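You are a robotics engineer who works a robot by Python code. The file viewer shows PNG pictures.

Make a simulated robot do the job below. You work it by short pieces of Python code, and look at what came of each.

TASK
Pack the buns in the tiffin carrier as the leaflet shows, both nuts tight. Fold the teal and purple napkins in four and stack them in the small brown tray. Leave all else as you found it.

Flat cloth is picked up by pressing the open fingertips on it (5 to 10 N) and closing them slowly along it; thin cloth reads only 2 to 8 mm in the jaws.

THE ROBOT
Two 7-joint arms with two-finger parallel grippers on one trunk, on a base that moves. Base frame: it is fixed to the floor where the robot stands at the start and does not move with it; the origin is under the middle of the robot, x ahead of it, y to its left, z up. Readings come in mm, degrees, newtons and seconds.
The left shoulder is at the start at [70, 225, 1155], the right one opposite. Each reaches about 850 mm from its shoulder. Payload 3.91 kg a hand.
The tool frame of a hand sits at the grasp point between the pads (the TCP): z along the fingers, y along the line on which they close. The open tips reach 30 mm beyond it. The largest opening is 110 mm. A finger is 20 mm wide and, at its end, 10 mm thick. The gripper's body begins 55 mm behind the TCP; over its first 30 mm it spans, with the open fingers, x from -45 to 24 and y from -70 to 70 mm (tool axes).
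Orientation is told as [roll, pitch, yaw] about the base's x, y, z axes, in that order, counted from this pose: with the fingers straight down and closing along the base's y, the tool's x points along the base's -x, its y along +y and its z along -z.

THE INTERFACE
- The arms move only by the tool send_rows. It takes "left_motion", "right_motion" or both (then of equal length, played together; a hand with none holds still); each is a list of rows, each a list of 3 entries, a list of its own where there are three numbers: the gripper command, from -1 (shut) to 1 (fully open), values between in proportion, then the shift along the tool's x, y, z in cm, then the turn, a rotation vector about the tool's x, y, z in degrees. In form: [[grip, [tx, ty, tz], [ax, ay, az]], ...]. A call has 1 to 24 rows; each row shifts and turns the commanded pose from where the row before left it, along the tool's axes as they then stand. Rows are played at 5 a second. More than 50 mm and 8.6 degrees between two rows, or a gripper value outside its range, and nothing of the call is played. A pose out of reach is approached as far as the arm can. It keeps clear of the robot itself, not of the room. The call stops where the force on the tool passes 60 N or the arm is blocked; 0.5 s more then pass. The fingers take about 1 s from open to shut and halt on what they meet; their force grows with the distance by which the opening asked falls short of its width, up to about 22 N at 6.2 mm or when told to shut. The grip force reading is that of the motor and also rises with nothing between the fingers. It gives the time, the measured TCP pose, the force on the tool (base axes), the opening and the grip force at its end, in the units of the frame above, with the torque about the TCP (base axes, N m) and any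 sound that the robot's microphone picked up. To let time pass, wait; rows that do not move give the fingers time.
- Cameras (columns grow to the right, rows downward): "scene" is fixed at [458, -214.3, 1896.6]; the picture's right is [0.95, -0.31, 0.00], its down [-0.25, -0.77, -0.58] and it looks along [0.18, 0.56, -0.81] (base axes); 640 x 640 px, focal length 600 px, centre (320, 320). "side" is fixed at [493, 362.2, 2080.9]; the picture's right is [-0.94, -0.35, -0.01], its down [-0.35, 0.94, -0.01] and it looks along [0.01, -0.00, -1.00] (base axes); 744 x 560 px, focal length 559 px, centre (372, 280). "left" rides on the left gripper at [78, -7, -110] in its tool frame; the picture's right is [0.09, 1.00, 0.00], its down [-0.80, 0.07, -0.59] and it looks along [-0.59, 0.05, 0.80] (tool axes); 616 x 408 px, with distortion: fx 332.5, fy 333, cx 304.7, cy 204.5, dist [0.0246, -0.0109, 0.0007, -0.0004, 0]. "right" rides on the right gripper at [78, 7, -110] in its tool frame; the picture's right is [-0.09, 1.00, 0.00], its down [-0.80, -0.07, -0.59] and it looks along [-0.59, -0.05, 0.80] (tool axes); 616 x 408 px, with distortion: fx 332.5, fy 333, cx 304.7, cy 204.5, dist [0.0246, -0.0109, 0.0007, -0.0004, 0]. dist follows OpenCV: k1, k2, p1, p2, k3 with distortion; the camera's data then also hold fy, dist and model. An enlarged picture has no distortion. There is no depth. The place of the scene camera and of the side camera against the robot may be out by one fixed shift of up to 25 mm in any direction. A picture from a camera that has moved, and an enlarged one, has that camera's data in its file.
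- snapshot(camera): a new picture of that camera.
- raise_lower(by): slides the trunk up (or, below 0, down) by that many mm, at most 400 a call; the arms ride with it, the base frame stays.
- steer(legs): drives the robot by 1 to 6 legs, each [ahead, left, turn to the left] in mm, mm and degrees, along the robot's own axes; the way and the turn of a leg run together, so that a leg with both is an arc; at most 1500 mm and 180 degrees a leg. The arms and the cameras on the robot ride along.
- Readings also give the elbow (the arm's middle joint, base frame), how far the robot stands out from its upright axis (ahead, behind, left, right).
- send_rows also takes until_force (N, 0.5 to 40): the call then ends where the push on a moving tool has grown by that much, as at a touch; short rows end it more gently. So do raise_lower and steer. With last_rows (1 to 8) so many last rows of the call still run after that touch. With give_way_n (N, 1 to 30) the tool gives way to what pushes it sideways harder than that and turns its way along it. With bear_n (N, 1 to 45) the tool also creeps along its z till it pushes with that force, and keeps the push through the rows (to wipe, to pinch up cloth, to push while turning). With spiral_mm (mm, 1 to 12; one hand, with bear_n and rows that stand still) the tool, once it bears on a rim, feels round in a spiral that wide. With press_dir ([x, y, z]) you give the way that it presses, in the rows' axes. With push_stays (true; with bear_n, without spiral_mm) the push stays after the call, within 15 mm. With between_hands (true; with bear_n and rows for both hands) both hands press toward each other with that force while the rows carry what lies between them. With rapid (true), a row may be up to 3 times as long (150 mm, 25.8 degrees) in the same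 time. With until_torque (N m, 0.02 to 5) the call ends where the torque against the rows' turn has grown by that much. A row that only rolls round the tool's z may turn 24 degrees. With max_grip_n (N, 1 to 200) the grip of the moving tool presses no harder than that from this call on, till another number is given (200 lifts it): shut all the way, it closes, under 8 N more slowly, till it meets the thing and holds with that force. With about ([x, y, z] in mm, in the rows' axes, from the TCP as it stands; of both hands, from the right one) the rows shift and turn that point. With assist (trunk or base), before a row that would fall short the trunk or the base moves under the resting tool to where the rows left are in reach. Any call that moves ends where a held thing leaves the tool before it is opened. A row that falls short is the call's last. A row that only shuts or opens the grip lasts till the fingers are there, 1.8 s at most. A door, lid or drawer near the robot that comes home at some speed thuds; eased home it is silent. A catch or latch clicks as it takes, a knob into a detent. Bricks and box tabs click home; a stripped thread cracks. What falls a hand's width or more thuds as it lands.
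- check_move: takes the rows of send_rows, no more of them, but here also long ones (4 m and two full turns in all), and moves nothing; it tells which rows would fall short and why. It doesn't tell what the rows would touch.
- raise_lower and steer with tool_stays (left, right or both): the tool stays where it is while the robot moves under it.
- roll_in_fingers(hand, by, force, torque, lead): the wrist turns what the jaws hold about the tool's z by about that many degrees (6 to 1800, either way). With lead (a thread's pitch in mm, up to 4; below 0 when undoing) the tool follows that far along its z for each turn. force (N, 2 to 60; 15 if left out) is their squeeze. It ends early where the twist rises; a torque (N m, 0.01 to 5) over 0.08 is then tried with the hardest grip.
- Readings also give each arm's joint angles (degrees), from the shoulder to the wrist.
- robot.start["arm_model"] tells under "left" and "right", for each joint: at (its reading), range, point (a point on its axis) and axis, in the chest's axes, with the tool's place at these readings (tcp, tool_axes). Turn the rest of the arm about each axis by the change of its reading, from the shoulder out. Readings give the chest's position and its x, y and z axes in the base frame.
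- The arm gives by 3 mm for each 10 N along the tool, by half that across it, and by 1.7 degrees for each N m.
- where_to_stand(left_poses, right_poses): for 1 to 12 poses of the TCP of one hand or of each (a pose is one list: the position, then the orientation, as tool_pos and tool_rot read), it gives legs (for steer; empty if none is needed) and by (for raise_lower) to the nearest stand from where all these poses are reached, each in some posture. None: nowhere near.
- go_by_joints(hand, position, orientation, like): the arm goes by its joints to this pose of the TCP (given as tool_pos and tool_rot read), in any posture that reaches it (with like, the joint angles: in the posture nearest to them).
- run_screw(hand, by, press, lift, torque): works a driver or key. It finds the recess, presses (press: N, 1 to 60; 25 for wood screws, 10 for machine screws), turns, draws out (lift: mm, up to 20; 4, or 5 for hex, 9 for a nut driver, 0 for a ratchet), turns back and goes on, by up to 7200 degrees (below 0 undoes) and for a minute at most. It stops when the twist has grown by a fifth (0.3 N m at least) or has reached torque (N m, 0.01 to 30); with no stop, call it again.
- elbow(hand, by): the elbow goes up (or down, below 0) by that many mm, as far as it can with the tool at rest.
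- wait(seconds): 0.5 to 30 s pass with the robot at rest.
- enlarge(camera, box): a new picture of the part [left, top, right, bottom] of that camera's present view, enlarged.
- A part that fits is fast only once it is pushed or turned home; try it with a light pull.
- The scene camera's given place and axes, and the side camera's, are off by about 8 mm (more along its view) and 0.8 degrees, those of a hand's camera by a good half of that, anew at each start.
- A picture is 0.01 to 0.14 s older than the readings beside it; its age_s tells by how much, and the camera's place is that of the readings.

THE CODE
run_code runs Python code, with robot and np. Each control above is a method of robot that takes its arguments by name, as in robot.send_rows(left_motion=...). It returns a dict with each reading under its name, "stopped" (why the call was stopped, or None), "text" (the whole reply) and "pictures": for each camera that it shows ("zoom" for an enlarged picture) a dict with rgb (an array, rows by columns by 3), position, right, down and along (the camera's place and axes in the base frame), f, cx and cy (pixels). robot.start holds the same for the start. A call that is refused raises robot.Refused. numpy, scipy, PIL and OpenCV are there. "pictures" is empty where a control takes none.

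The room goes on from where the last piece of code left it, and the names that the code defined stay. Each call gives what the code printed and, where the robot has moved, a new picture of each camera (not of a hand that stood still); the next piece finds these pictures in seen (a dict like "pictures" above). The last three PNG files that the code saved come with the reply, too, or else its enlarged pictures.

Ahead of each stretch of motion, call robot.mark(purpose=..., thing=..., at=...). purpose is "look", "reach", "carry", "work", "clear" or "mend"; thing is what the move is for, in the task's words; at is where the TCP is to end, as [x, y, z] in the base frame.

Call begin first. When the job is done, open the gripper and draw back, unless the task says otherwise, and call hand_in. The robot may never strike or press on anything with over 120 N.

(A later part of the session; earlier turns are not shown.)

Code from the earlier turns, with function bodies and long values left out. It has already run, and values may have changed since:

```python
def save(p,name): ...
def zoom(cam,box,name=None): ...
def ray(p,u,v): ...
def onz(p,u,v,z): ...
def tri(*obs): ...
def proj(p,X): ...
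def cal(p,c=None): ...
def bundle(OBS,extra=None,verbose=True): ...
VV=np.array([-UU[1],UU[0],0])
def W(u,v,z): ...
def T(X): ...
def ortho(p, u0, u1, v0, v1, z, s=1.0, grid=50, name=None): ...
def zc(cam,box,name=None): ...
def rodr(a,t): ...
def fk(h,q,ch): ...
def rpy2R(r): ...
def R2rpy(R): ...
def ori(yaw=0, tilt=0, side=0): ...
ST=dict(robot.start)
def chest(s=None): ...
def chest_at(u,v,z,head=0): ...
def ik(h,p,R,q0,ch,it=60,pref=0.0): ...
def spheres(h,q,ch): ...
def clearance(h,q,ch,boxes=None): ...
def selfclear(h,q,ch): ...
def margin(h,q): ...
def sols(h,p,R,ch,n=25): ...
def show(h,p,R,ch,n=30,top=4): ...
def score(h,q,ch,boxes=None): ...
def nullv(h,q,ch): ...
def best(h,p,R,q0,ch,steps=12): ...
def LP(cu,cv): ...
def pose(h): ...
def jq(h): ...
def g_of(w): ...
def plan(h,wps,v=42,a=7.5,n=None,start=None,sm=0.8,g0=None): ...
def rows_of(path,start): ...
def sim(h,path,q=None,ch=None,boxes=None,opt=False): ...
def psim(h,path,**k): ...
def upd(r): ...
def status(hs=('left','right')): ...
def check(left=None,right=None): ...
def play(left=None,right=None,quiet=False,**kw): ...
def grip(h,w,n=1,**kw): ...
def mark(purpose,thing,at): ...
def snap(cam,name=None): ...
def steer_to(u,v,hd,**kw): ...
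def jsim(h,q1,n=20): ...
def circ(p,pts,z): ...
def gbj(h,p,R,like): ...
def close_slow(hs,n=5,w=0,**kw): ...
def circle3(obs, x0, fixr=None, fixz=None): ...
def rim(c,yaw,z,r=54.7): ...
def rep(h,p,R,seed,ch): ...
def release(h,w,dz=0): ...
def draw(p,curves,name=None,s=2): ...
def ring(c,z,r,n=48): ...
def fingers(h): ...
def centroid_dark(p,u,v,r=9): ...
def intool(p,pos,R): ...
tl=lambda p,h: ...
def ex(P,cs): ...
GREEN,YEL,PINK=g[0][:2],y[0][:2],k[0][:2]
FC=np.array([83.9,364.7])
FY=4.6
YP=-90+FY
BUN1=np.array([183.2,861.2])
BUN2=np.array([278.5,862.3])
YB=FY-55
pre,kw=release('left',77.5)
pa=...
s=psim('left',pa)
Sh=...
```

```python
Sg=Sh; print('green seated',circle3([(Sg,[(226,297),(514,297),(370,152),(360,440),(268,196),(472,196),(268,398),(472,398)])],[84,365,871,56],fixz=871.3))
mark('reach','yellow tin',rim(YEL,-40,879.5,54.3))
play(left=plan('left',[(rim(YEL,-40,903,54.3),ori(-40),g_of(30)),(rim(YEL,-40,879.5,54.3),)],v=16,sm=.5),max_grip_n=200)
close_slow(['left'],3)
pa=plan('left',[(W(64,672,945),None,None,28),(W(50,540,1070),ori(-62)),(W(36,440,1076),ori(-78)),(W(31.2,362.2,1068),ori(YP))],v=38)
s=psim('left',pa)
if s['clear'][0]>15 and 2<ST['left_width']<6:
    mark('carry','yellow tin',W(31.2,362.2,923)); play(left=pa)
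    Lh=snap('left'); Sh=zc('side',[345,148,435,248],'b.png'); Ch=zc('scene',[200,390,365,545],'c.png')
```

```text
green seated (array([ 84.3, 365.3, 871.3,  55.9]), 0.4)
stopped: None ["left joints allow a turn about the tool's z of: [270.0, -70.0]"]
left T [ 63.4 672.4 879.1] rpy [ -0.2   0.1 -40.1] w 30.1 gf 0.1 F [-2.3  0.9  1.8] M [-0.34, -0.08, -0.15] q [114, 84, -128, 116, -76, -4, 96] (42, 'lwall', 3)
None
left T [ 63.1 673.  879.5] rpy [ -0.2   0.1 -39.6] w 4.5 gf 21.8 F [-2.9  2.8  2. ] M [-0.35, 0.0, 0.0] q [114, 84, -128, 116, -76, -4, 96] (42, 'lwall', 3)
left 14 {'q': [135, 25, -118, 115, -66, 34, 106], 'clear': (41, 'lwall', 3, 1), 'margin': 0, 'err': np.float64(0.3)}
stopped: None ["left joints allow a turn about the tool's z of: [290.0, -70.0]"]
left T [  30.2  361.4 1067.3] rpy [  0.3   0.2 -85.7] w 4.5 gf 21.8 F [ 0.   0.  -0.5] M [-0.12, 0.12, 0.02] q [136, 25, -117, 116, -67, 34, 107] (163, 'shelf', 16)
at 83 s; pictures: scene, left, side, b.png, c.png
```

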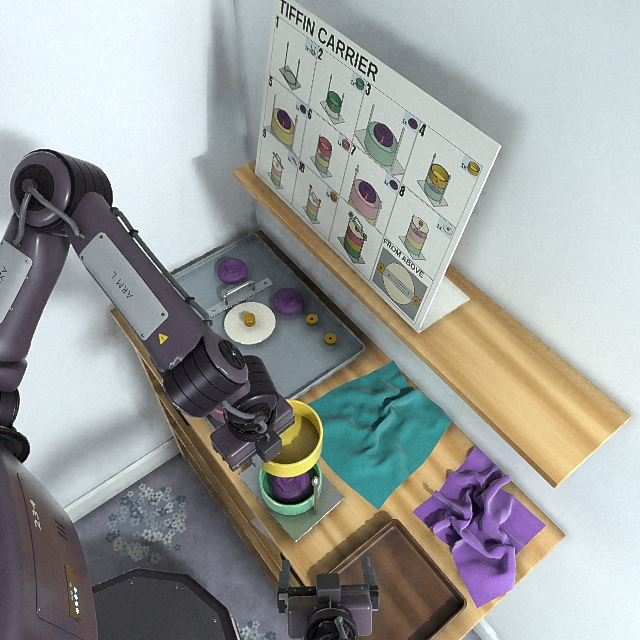

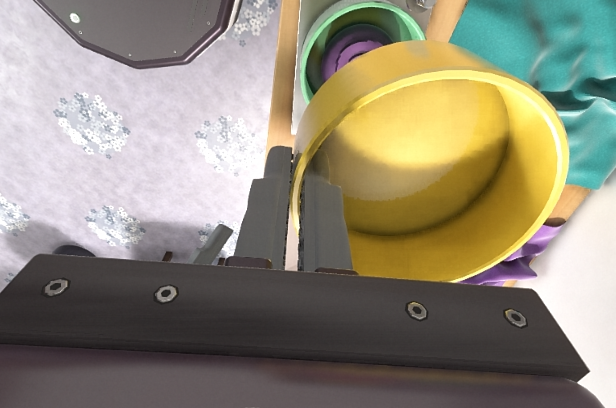

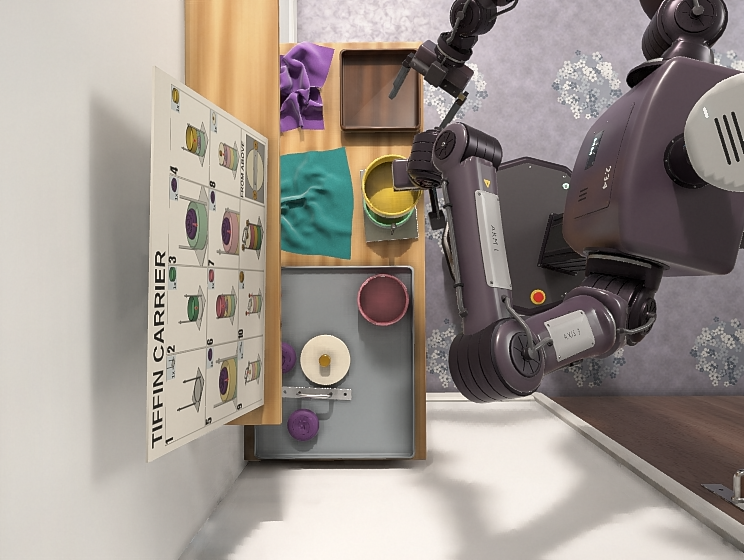

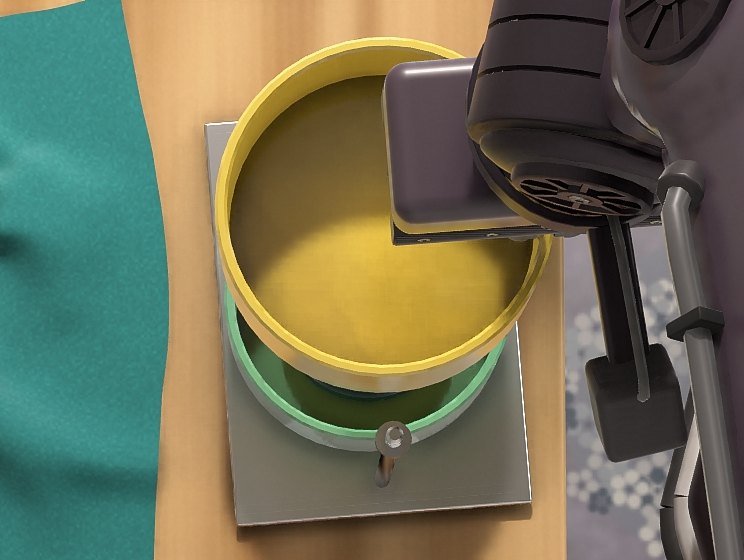

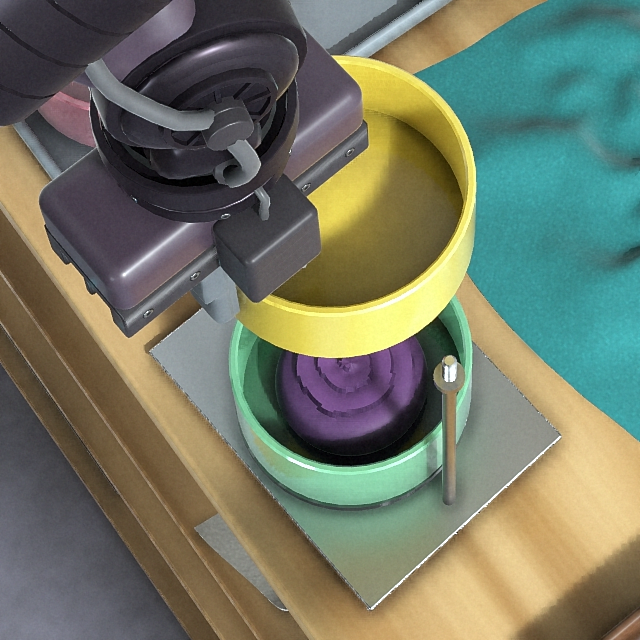

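```python
tgt=np.array([31.2,362.4])
play(left=plan('left',[(W(*tgt,1045),ori(YP),None,20),(W(*tgt,950),None,None,32),(W(*tgt,933),None,None,14)],sm=.6))
Sh=zc('side',[345,148,435,248],'b.png'); Rh=zc('right',[280,70,460,190],'a.png'); Ch=zc('scene',[230,410,365,545],'c.png')
```

```text
stopped: None ["left joints allow a turn about the tool's z of: [290.0, -70.0]"]
left T [ 30.9 362.3 932.9] rpy [ -0.2  -0.1 -85.2] w 4.5 gf 22.1 F [2.7 0.2 0.3] M [-0.16, 0.41, 0.06] q [120, 21, -126, 115, -56, 15, 109] (162, 'table', 16)
at 85 s; pictures: scene, left, side, b.png, a.png, c.png
```

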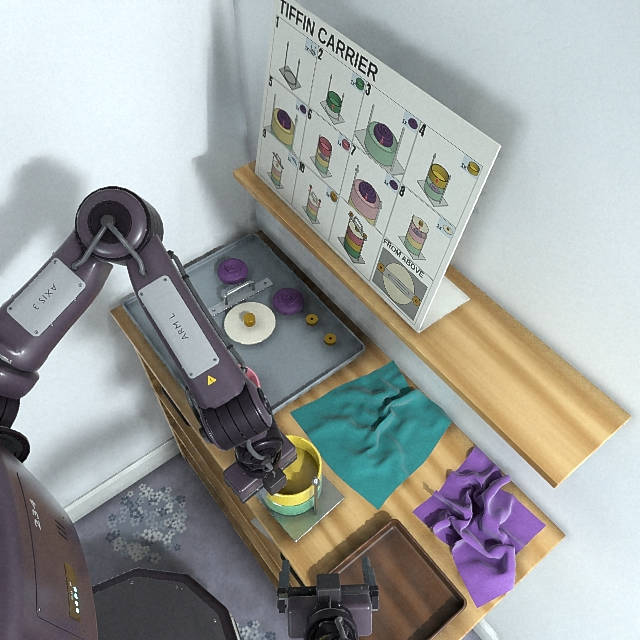

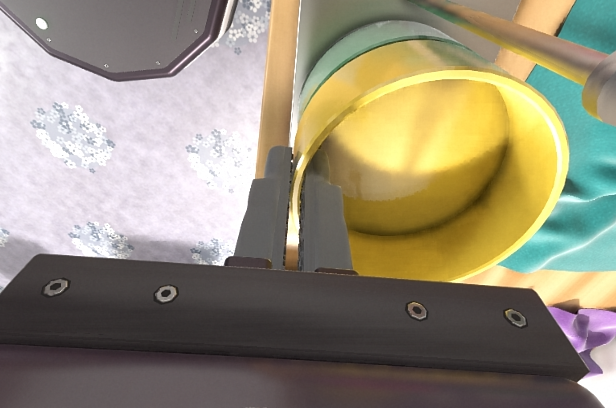

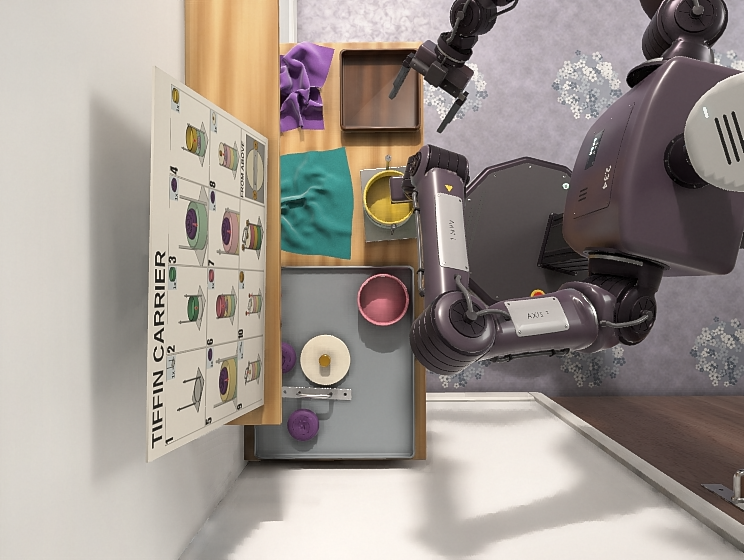

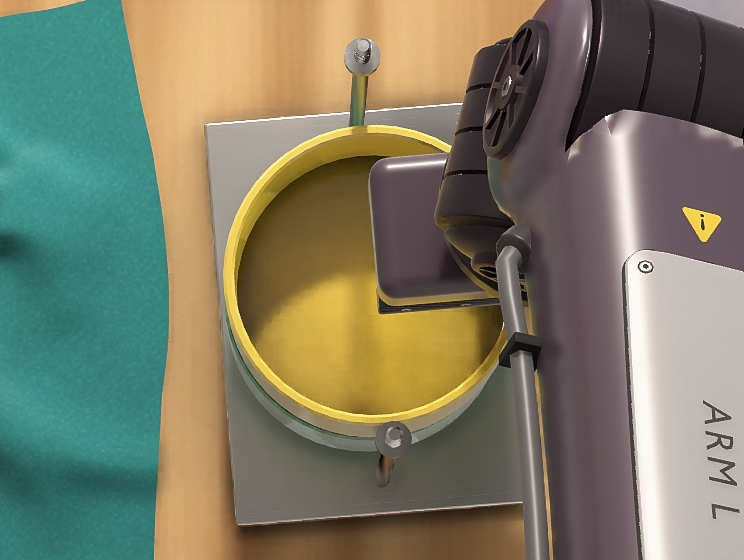

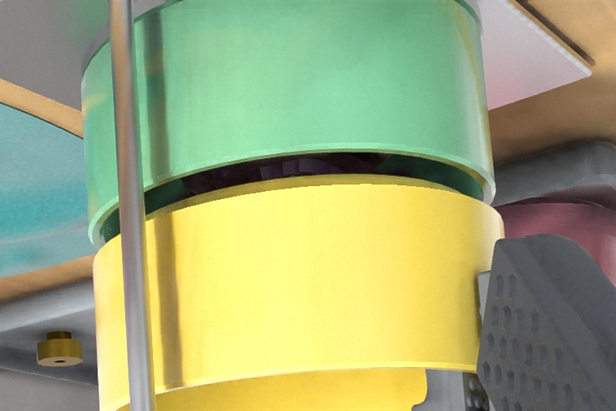

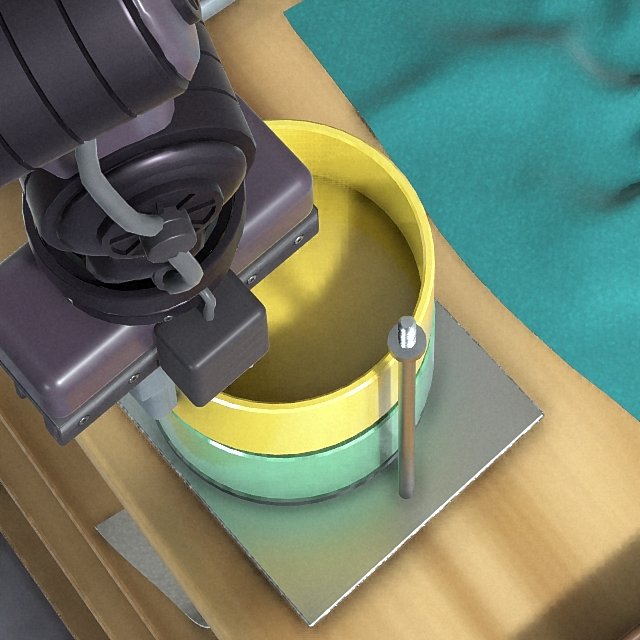

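```python
r1=circle3([(Sh,[(223,274),(373,124),(360,423),(267,168),(267,380),(470,387)]),(Ch,[(435,270),(290,119),(290,414),(370,384)])],[84,365,925,56],fixr=55.9); print(r1)
d=np.array([84.3,365.3])-r1[0][:2]; print(d)
p,R=pose('left'); tgt=T(p)[:2]+np.clip(d,-1.5,1.5)*0.8
r=play(left=plan('left',[(W(*tgt,930),ori(YP),None,3),(W(*tgt,918),None,None,3)],sm=.2),until_force=9)
Rh=zc('right',[280,70,460,190],'a.png')
```

```text
(array([ 84.2, 364.7, 924.3,  55.9]), 0.53)
[0.1 0.6]
stopped: stopped in row 6 (left hand): the force on the tool changed by as much as was asked; the commanded pose now lies on the row's line, as far along as the tool got ["left joints allow a turn about the tool's z of: [290.0, -70.0]", "stopped in row 6 (left hand): the force on the tool changed by as much as was asked; the commanded pose now lies on the row's line, as far along as the tool got"]
left T [ 31.5 362.6 923.6] rpy [ -0.1   0.  -85.2] w 4.5 gf 22.1 F [-1.5  1.4 -3. ] M [-0.03, -0.1, -0.05] q [118, 21, -126, 115, -56, 14, 109] (152, 'table', 16)
at 87 s; pictures: scene, left, side, a.png
```

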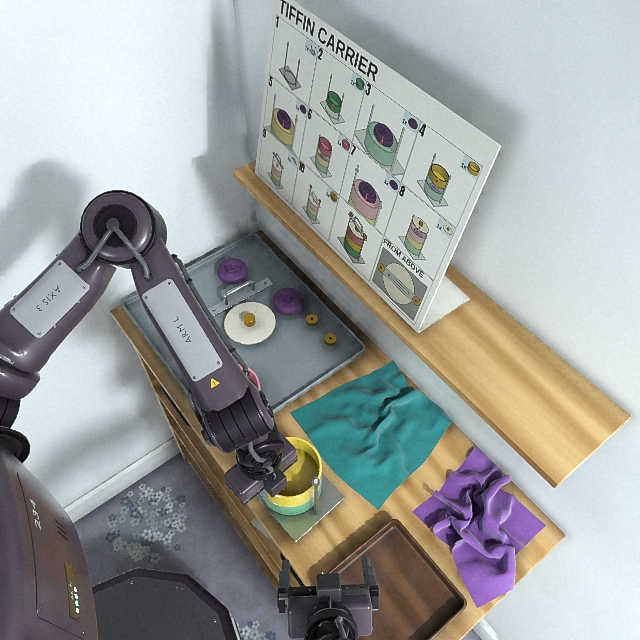

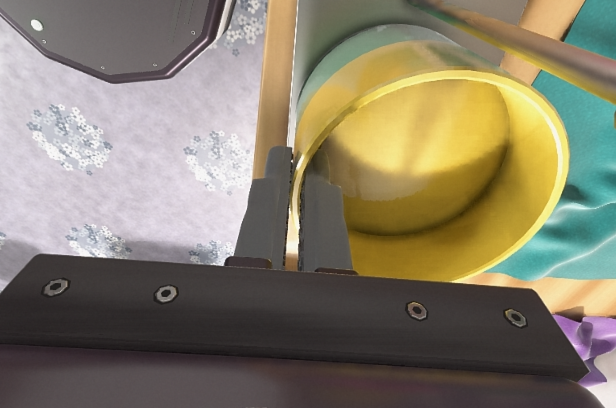

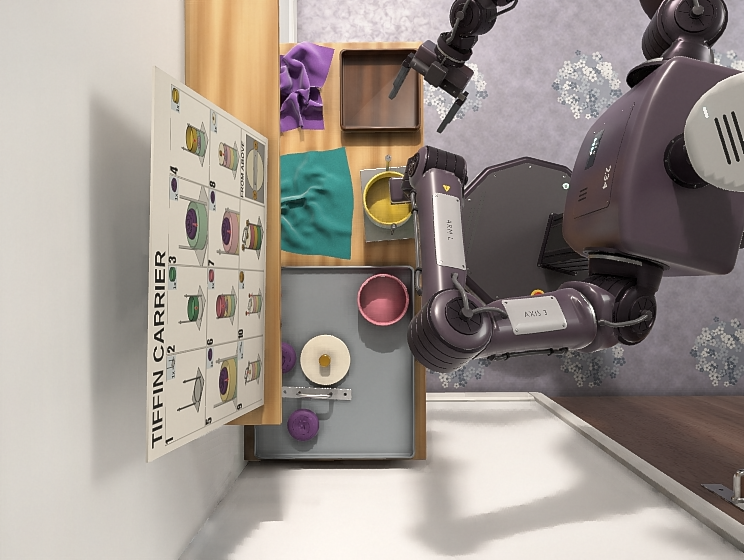

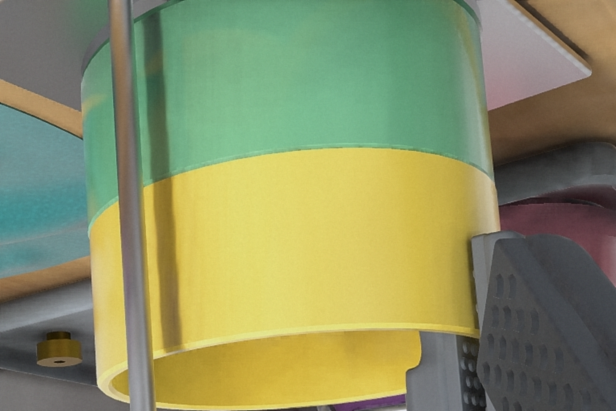

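```python
pre,kw=release('left',24,-0.5)
pa=pre+plan('left',[(W(31,362,985),),(W(40,480,990),ori(-70),g_of(30)),(W(150,790,935),ori(-28),g_of(86)),(W(215,856,905),ori(-20)),(W(*BUN2,893),ori(-20))],**kw)
s=psim('left',pa); t=check(left=pa+plan('left',[(W(*BUN2,857),)],start=pa[-1][:2],g0=pa[-1][2]))
print([clearance('left',q,chest()) for q in s['qs'][-7:]])
```

```text
left 21 {'q': [93, 44, -147, 25, -61, 50, 78], 'clear': (9, 'shelf', 8, 20), 'margin': 0, 'err': np.float64(0.4)}
every row is in reach
[(53, 'lwall', 3), (58, 'lwall', 3), (47, 'shelf', 9), (27, 'shelf', 12), (12, 'shelf', 12), (11, 'shelf', 9), (9, 'shelf', 8)]
at 87 s; pictures: scene, side
```

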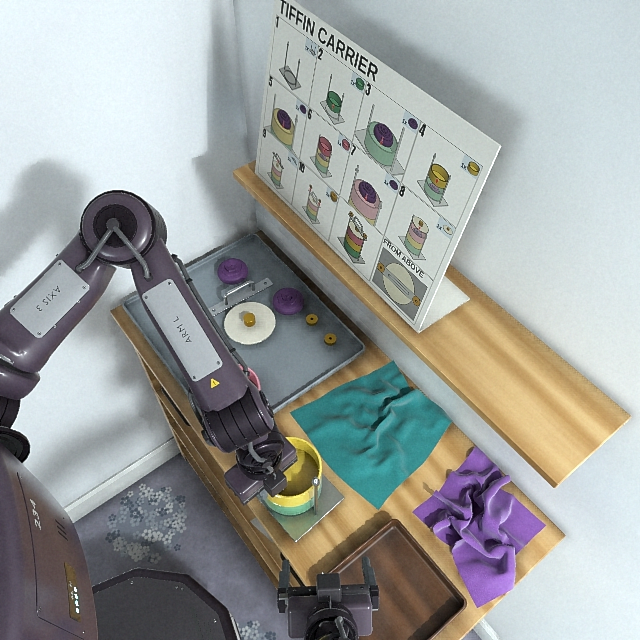

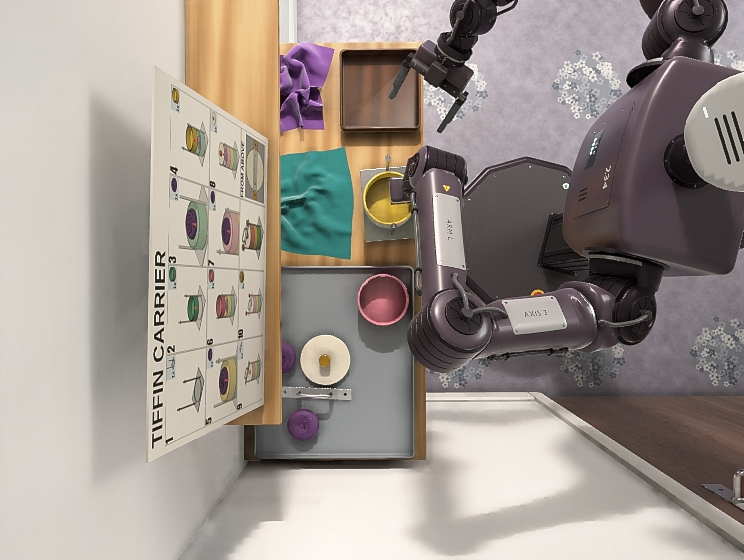

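```python
Rb=ori(-12,13); gb=W(*BUN2,831.8)-25*Rb[:,2]
pa=pre+plan('left',[(W(31,362,985),),(W(40,480,990),ori(-70),g_of(30)),(W(140,800,935),ori(-24,8),g_of(88)),(W(205,866,895),Rb),(gb-28*Rb[:,2]+14*Rb[:,0],Rb,None,25)],**kw)
pb=plan('left',[(gb,)],start=pa[-1][:2],g0=pa[-1][2],v=14,sm=.5)
s=psim('left',pa+pb); print([clearance('left',q,chest()) for q in s['qs'][-10:]]); t=check(left=pa)
if s['clear'][0]>15 and 'every' in t:
    mark('reach','second bun',gb); play(left=pa)
    Lb=snap('left'); draw(Lb,[ring(BUN2,832,35.7),fingers('left')],'a.png')
```

```text
left 25 {'q': [103, 61, -144, 53, -42, 29, 97], 'clear': (19, 'lwall', 16, 19), 'margin': 0, 'err': np.float64(0.2)}
[(33, 'lwall', 3), (40, 'lwall', 3), (27, 'lwall', 16), (20, 'lwall', 16), (19, 'lwall', 16), (19, 'lwall', 16), (19, 'lwall', 16), (21, 'lwall', 16), (22, 'lwall', 16), (23, 'lwall', 16)]
every row is in reach
stopped: None ["left joints allow a turn about the tool's z of: [260.0, -90.0]"]
left T [255.2 869.2 878.5] rpy [ -0.2 -12.9 -12. ] w 87.7 gf 0.1 F [-7.5  2.8  0.5] M [-0.62, -0.74, -0.4] q [101, 71, -124, 58, -58, 18, 85] (19, 'lwall', 16)
at 92 s; pictures: scene, left, side, a.png
```

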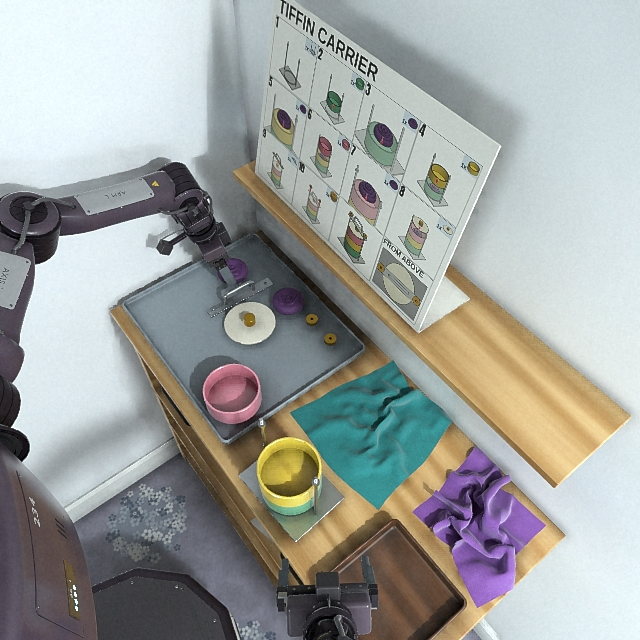

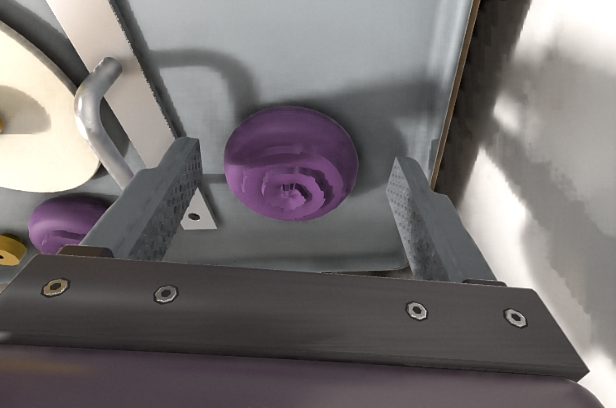

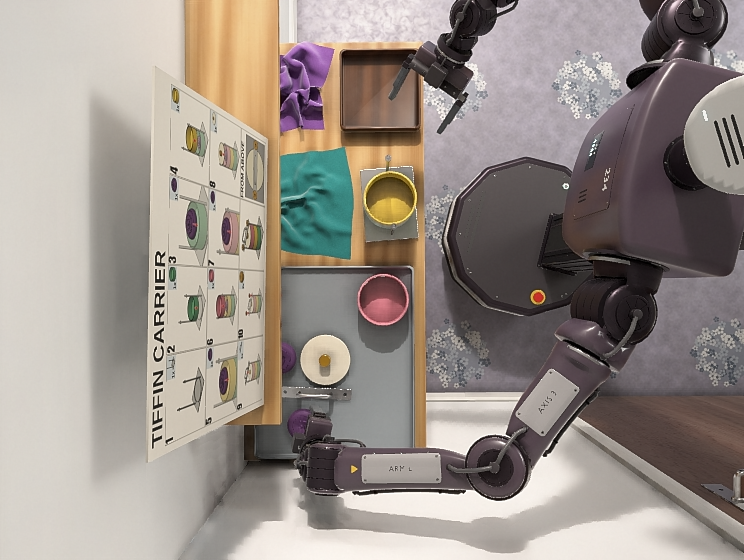

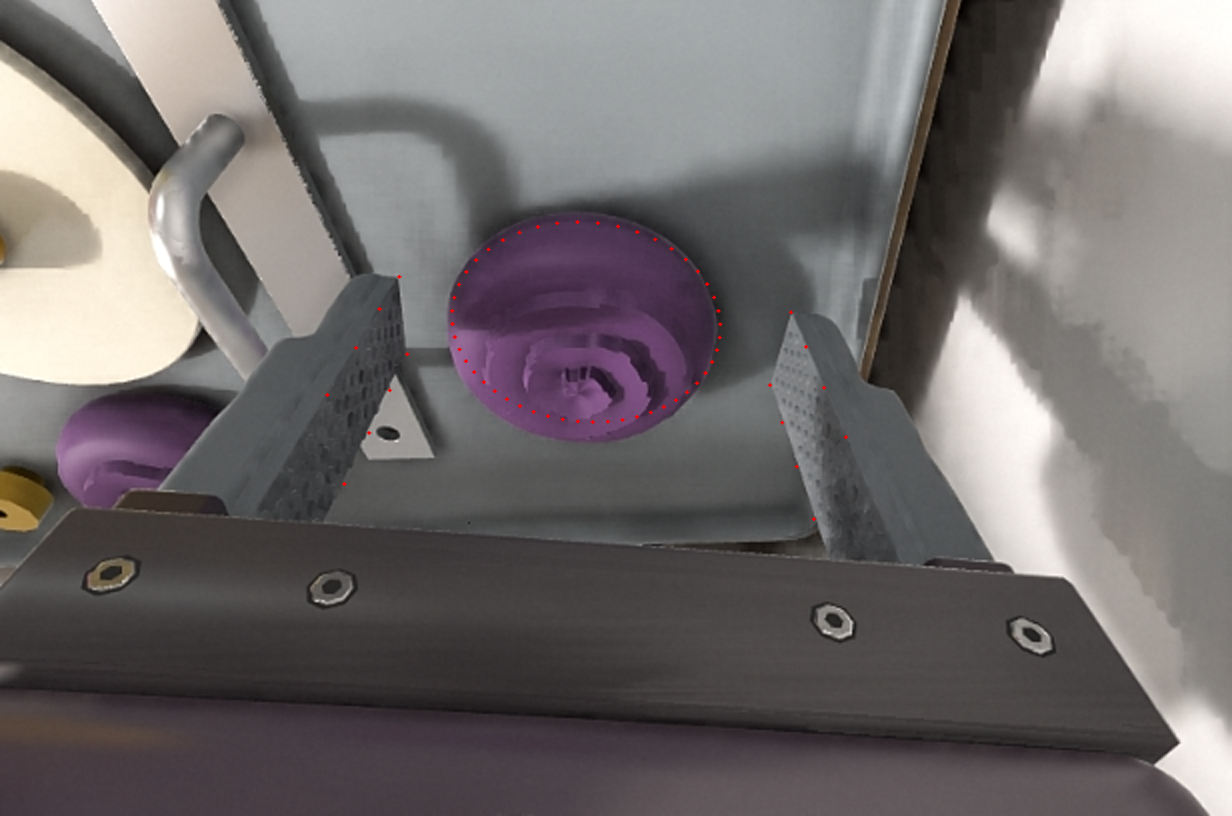

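```python
gb=W(BUN2[0],BUN2[1]-.5,833)-25*Rb[:,2]
play(left=plan('left',[(gb,Rb,g_of(86))],v=14,sm=.5)); grip('left',0,1,max_grip_n=8)
TC=np.array([84.3,365.2])
pa=plan('left',[(W(262,864,878),None,None,20),(W(195,858,905),None,None,30),(W(150,770,960),ori(-25,8)),(W(105,540,1058),ori(-45,2)),(W(TC[0],TC[1]+5,1060),ori(YB,2)),(W(*TC,1025),None,None,28),(W(*TC,960),None,None,30)])
s=psim('left',pa)
if s['clear'][0]>15 and 66<ST['left_width']<74:
    mark('carry','second bun',W(*TC,920)); play(left=pa)
    Lb=snap('left'); draw(Lb,[ring(TC,915,56),ring(TC,915,52.5),fingers('left')],'a.png'); zc('right',[270,110,470,250],'b.png')
```

```text
stopped: None ["left joints allow a turn about the tool's z of: [270.0, -100.0]"]
left T [273.  860.9 858.9] rpy [  0.2 -13.  -12.2] w 86.4 gf 0.1 F [-6.3  2.4 -0.7] M [-0.57, -0.6, -0.26] q [95, 66, -124, 53, -54, 20, 87] (27, 'lwall', 16)
left width 70.6 gf 6.3 None
left 22 {'q': [119, 24, -123, 107, -61, 18, 134], 'clear': (23, 'lwall', 16, 1), 'margin': 0, 'err': np.float64(0.5)}
stopped: None ["left joints allow a turn about the tool's z of: [310.0, -40.0]"]
left T [ 85.7 364.1 958.3] rpy [ -0.2  -1.7 -50.2] w 70.6 gf 6.3 F [-6.2  1.7 -0.2] M [-0.39, -0.7, -0.13] q [117, 25, -121, 107, -64, 17, 133] (142, 'shelf', 13)
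at 102 s; pictures: scene, left, side, a.png, b.png
```

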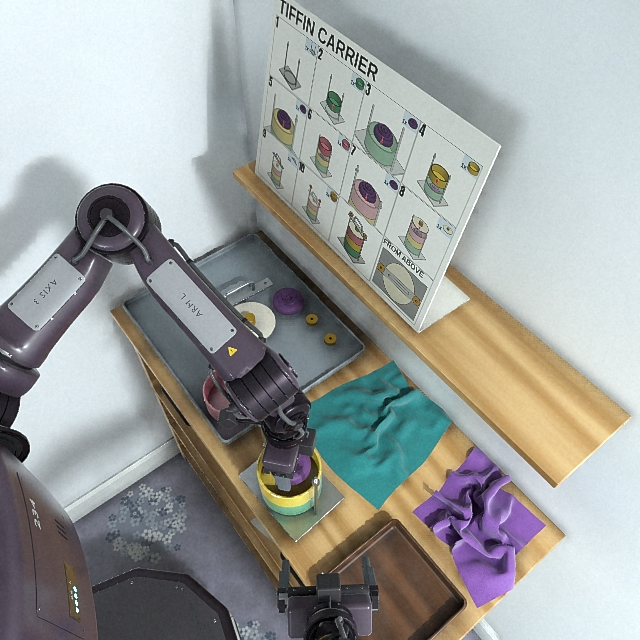

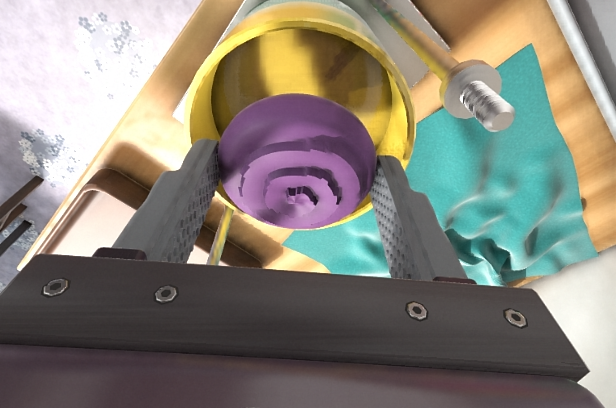

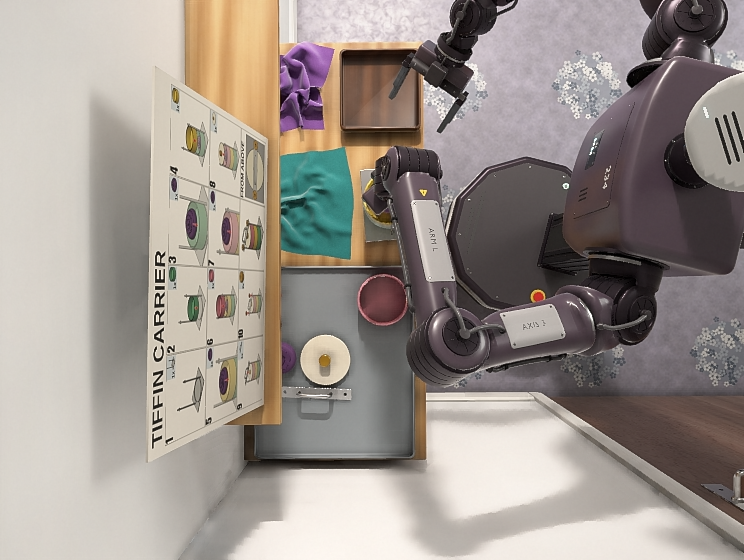

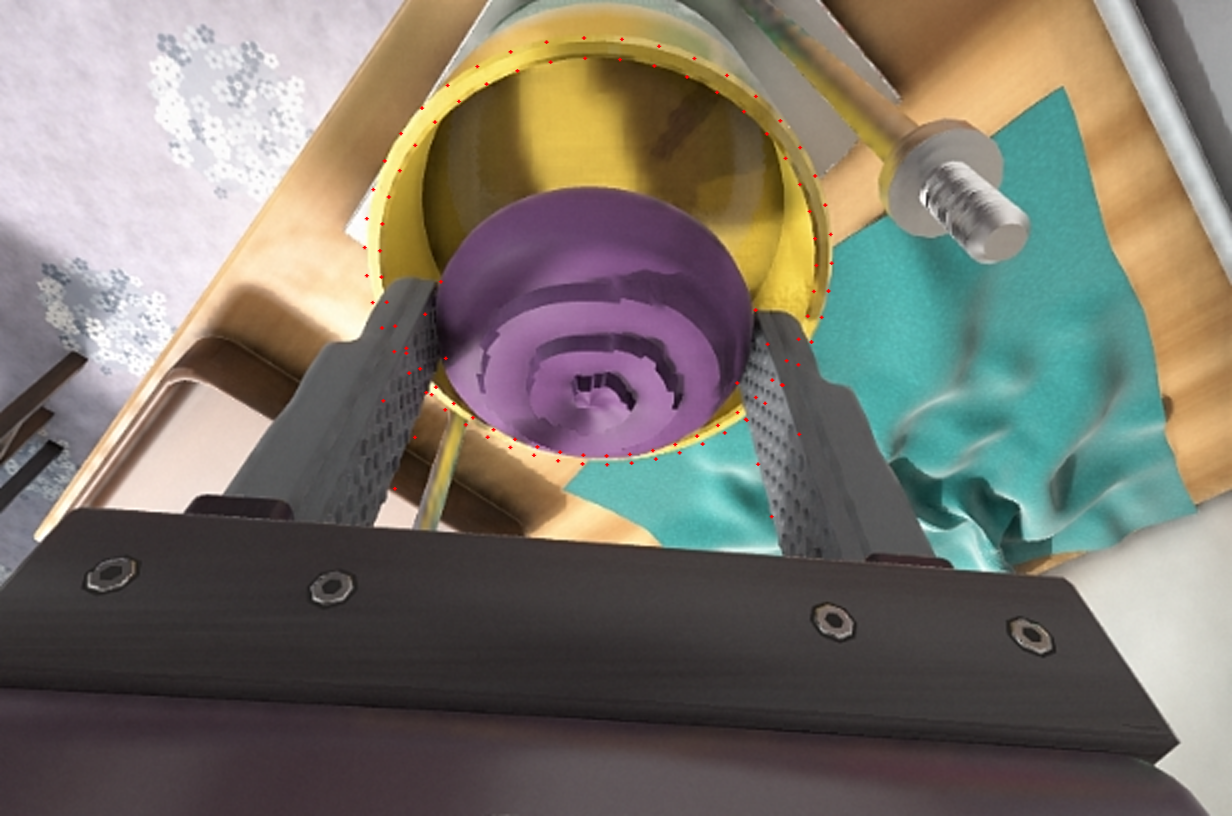

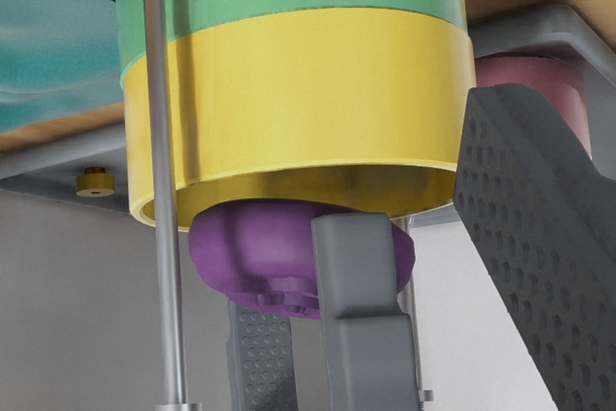

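```python
play(left=plan('left',[(W(TC[0]-.5,TC[1]+.3,919.7),ori(YB,2))],v=14,sm=.5))
pre,kw=release('left',77.5)
pa=pre+plan('left',[(W(*TC,965),None,None,25),(W(*TC,1040),),(W(74,490,1040),ori(-50),g_of(45)),(rim(PINK,-50,975,54.3)-3*VV,ori(-50),g_of(32)),(rim(PINK,-50,915,54.3),None,None,30)],**kw)
s=psim('left',pa); t=check(left=pa)
if s['clear'][0]>15 and 'every' in t:
    mark('clear','second bun',rim(PINK,-50,915,54.3)); play(left=pa,max_grip_n=200)
    Lb=snap('left'); draw(Lb,[ring(PINK,870.5,56),fingers('left')],'a.png'); Sh=zc('side',[345,148,435,248],'b.png')
```

```text
stopped: None ["left joints allow a turn about the tool's z of: [310.0, -40.0]"]
left T [ 84.4 365.9 920.3] rpy [ -0.   -2.  -50.3] w 70.6 gf 6.5 F [-5.4 -0.8 -1. ] M [0.07, -0.65, -0.09] q [112, 25, -123, 106, -61, 12, 133] (136, 'shelf', 10)
left 14 {'q': [122, 58, -135, 123, -67, 5, 114], 'clear': (114, 'lwall', 3, 11), 'margin': 9, 'err': np.float64(0.4)}
every row is in reach
stopped: None ["left joints allow a turn about the tool's z of: [290.0, -60.0]"]
left T [ 57.5 546.  915. ] rpy [  0.2   0.1 -49.9] w 31.8 gf 0.0 F [-3.9  3.7  0.8] M [-0.49, -0.32, -0.27] q [120, 59, -132, 123, -69, 4, 114] (114, 'lwall', 3)
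at 107 s; pictures: scene, left, side, a.png, b.png
```

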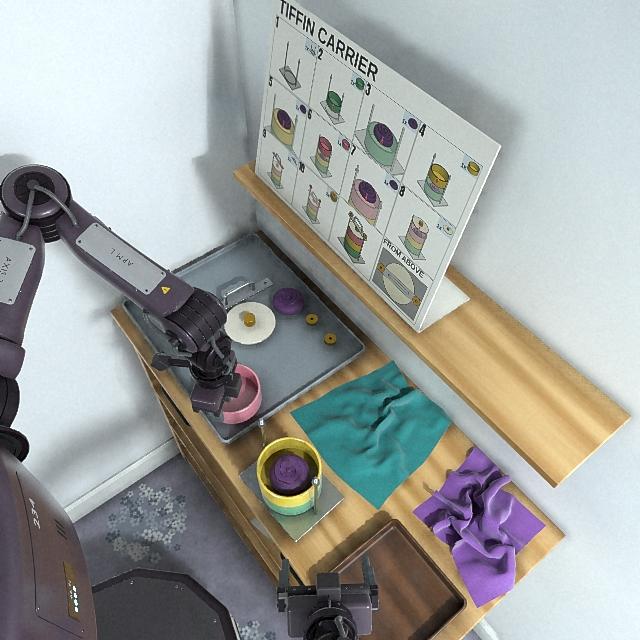

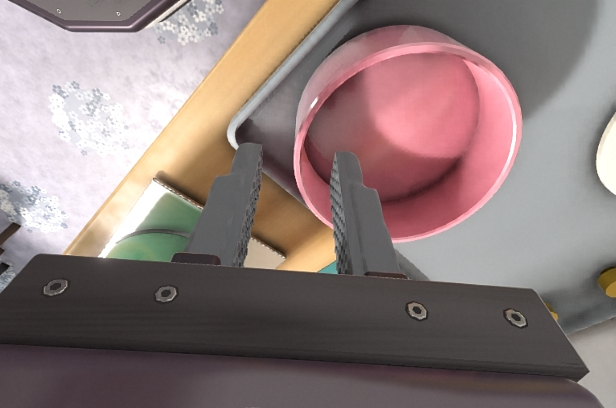

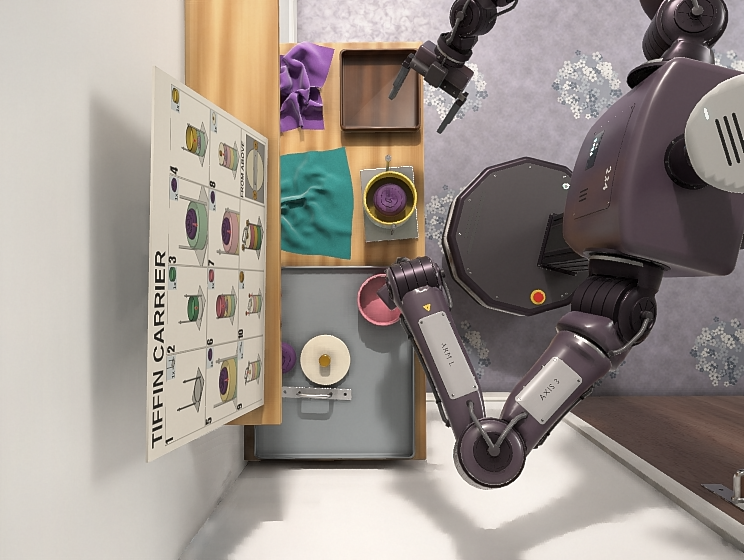

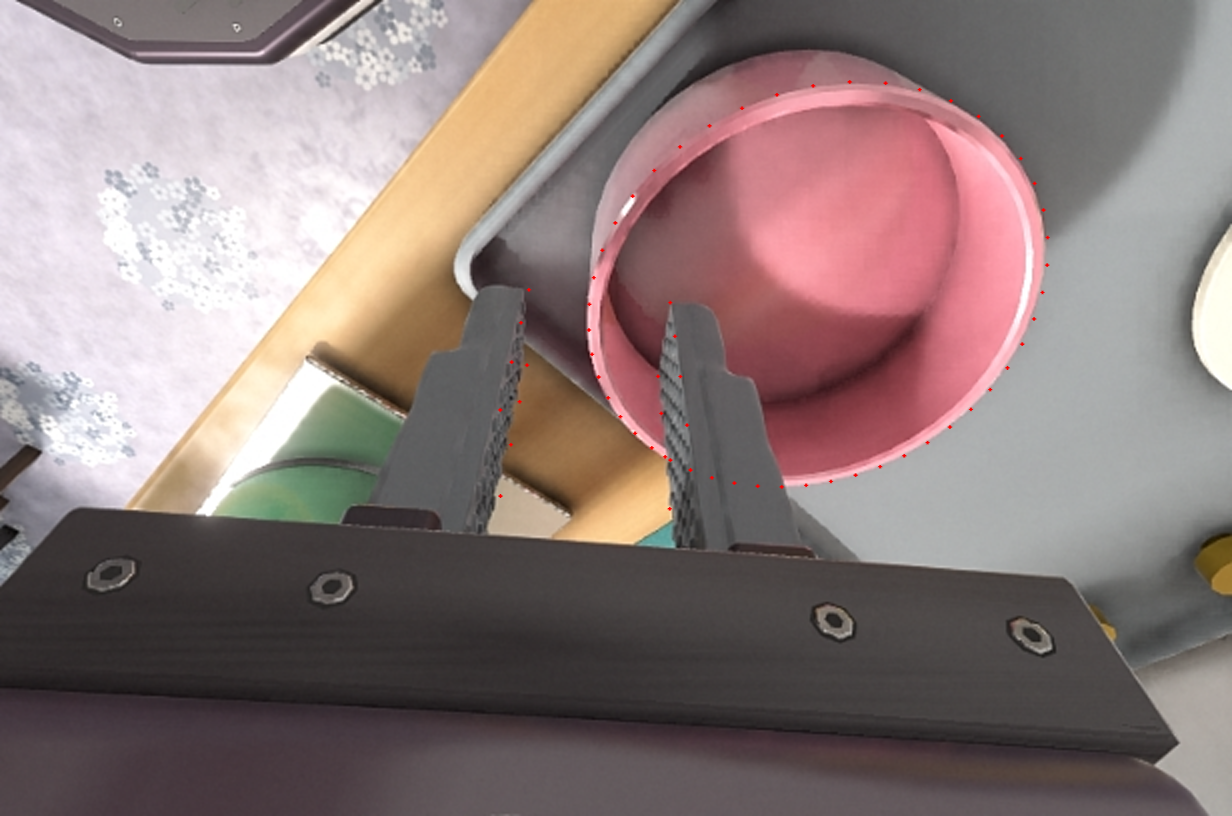

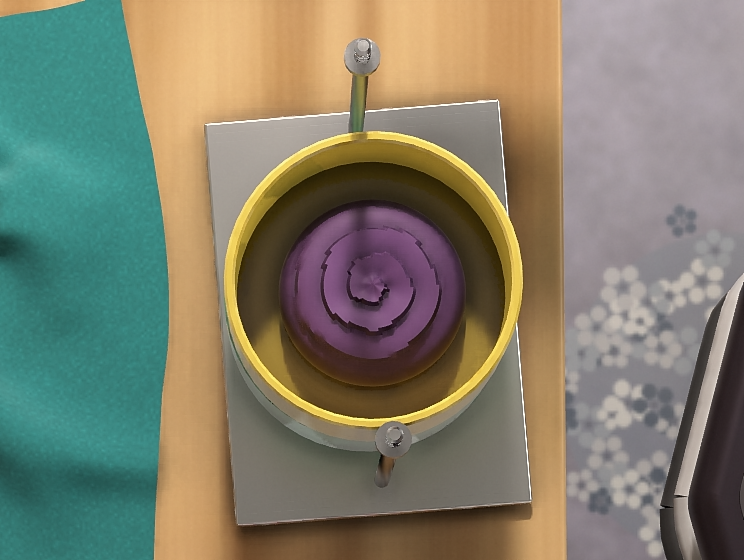

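```python
print('yellow seated',circle3([(Sh,[(224,279),(523,279),(373,131),(360,427),(268,174),(479,174),(268,384),(479,384)])],[84,365,915,56],fixz=915.3))
mark('reach','pink tin',rim(PINK,-50,879.5,54.3))
play(left=plan('left',[(rim(PINK,-50,879.5,54.3),ori(-50))],v=16,sm=.5))
close_slow(['left'],3)
pa=plan('left',[(W(57,546,930),None,None,28),(W(50,530,1055),ori(-66)),(W(38,450,1076),ori(-78)),(W(31.2,362.4,1072),ori(YP)),(W(31.2,362.4,1058),None,None,14)],v=38)
s=psim('left',pa)
if s['clear'][0]>15 and 2<ST['left_width']<6:
    mark('carry','pink tin',W(31.2,362.2,967)); play(left=pa)
    Sh=zc('side',[345,148,435,248],'b.png'); Ch=zc('scene',[200,390,365,545],'c.png')
```

```text
yellow seated (array([ 84. , 365.3, 915.3,  55.8]), 0.35)
stopped: None ["left joints allow a turn about the tool's z of: [280.0, -60.0]"]
left T [ 56.7 546.  879.1] rpy [  0.2  -0.2 -50.4] w 31.8 gf 0.2 F [-5.2  1.5  0.1] M [-0.3, -0.64, -0.19] q [108, 60, -126, 121, -68, -3, 111] (108, 'table', 17)
None
left T [ 57.  545.  879.7] rpy [  0.1  -0.1 -49.9] w 4.5 gf 22.5 F [-4.1  2.1  2.4] M [-0.38, -0.4, -0.2] q [108, 60, -126, 121, -68, -2, 112] (109, 'table', 17)
left 13 {'q': [126, 28, -109, 114, -75, 28, 104], 'clear': (104, 'lwall', 3, 3), 'margin': 0, 'err': np.float64(0.3)}
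stopped: None ["left joints allow a turn about the tool's z of: [290.0, -70.0]"]
left T [  30.4  363.3 1058. ] rpy [ -0.1   0.2 -85.4] w 4.5 gf 22.1 F [-2.1  0.  -2.3] M [-0.02, -0.2, -0.15] q [133, 25, -116, 116, -68, 32, 107] (164, 'shelf', 16)
at 113 s; pictures: scene, left, side, b.png, c.png
```

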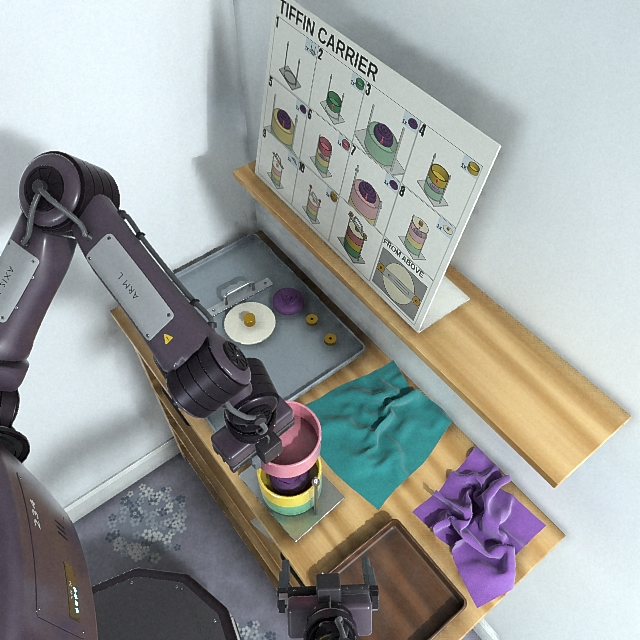

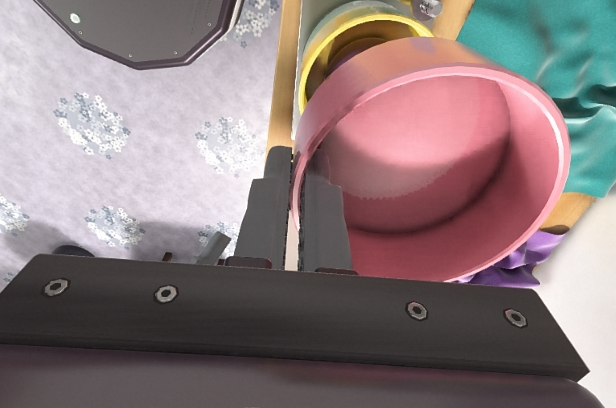

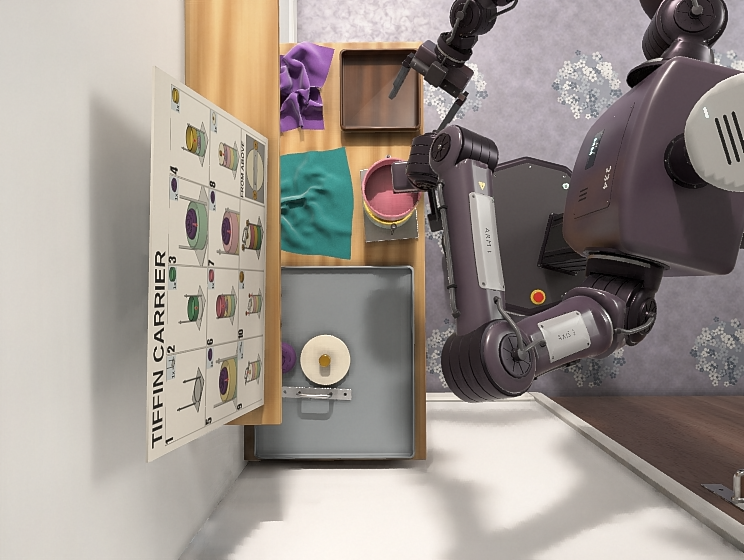

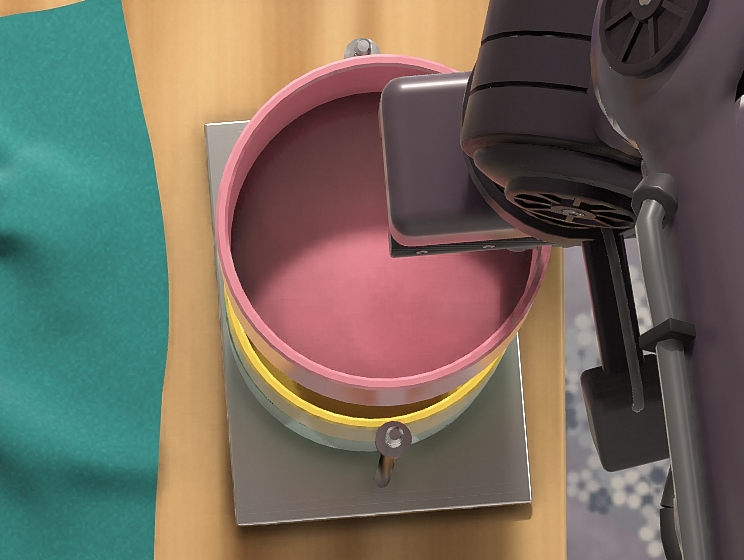

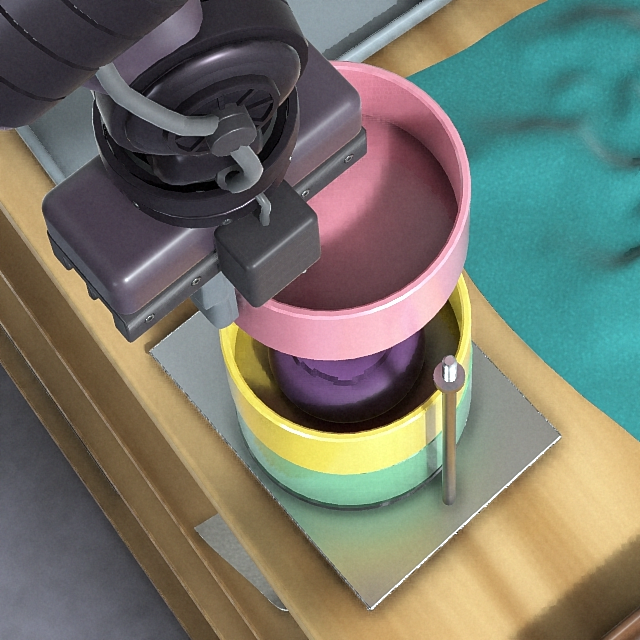

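```python
r1=circle3([(Sh,[(216,221),(383,54),(383,388),(265,103),(265,339),(501,339)]),(Ch,[(471,195),(350,62),(340,320),(428,282)])],[84,365,1050,56],fixr=55.9); print(r1)
p,R=pose('left'); tgt=T(p)[:2]+(TC-r1[0][:2]); print(tgt)
play(left=plan('left',[(W(*tgt,1045),ori(YP),None,14),(W(*tgt,990),None,None,24),(W(*tgt,977),None,None,12)],sm=.6))
Sh=zc('side',[345,148,435,248],'b.png'); Rh=zc('right',[280,130,460,250],'a.png'); Ch=zc('scene',[230,410,365,545],'c.png')
```

```text
(array([  83.4,  366.7, 1050. ,   55.9]), 0.98)
[ 31.3 361.8]
stopped: None ["left joints allow a turn about the tool's z of: [290.0, -70.0]"]
left T [ 31.6 361.6 976.8] rpy [  0.1   0.  -85.4] w 4.5 gf 21.7 F [-2.5 -0.6 -1.6] M [0.1, -0.14, -0.05] q [124, 23, -121, 116, -62, 20, 109] (187, 'shelf', 13)
at 115 s; pictures: scene, left, side, b.png, a.png, c.png
```

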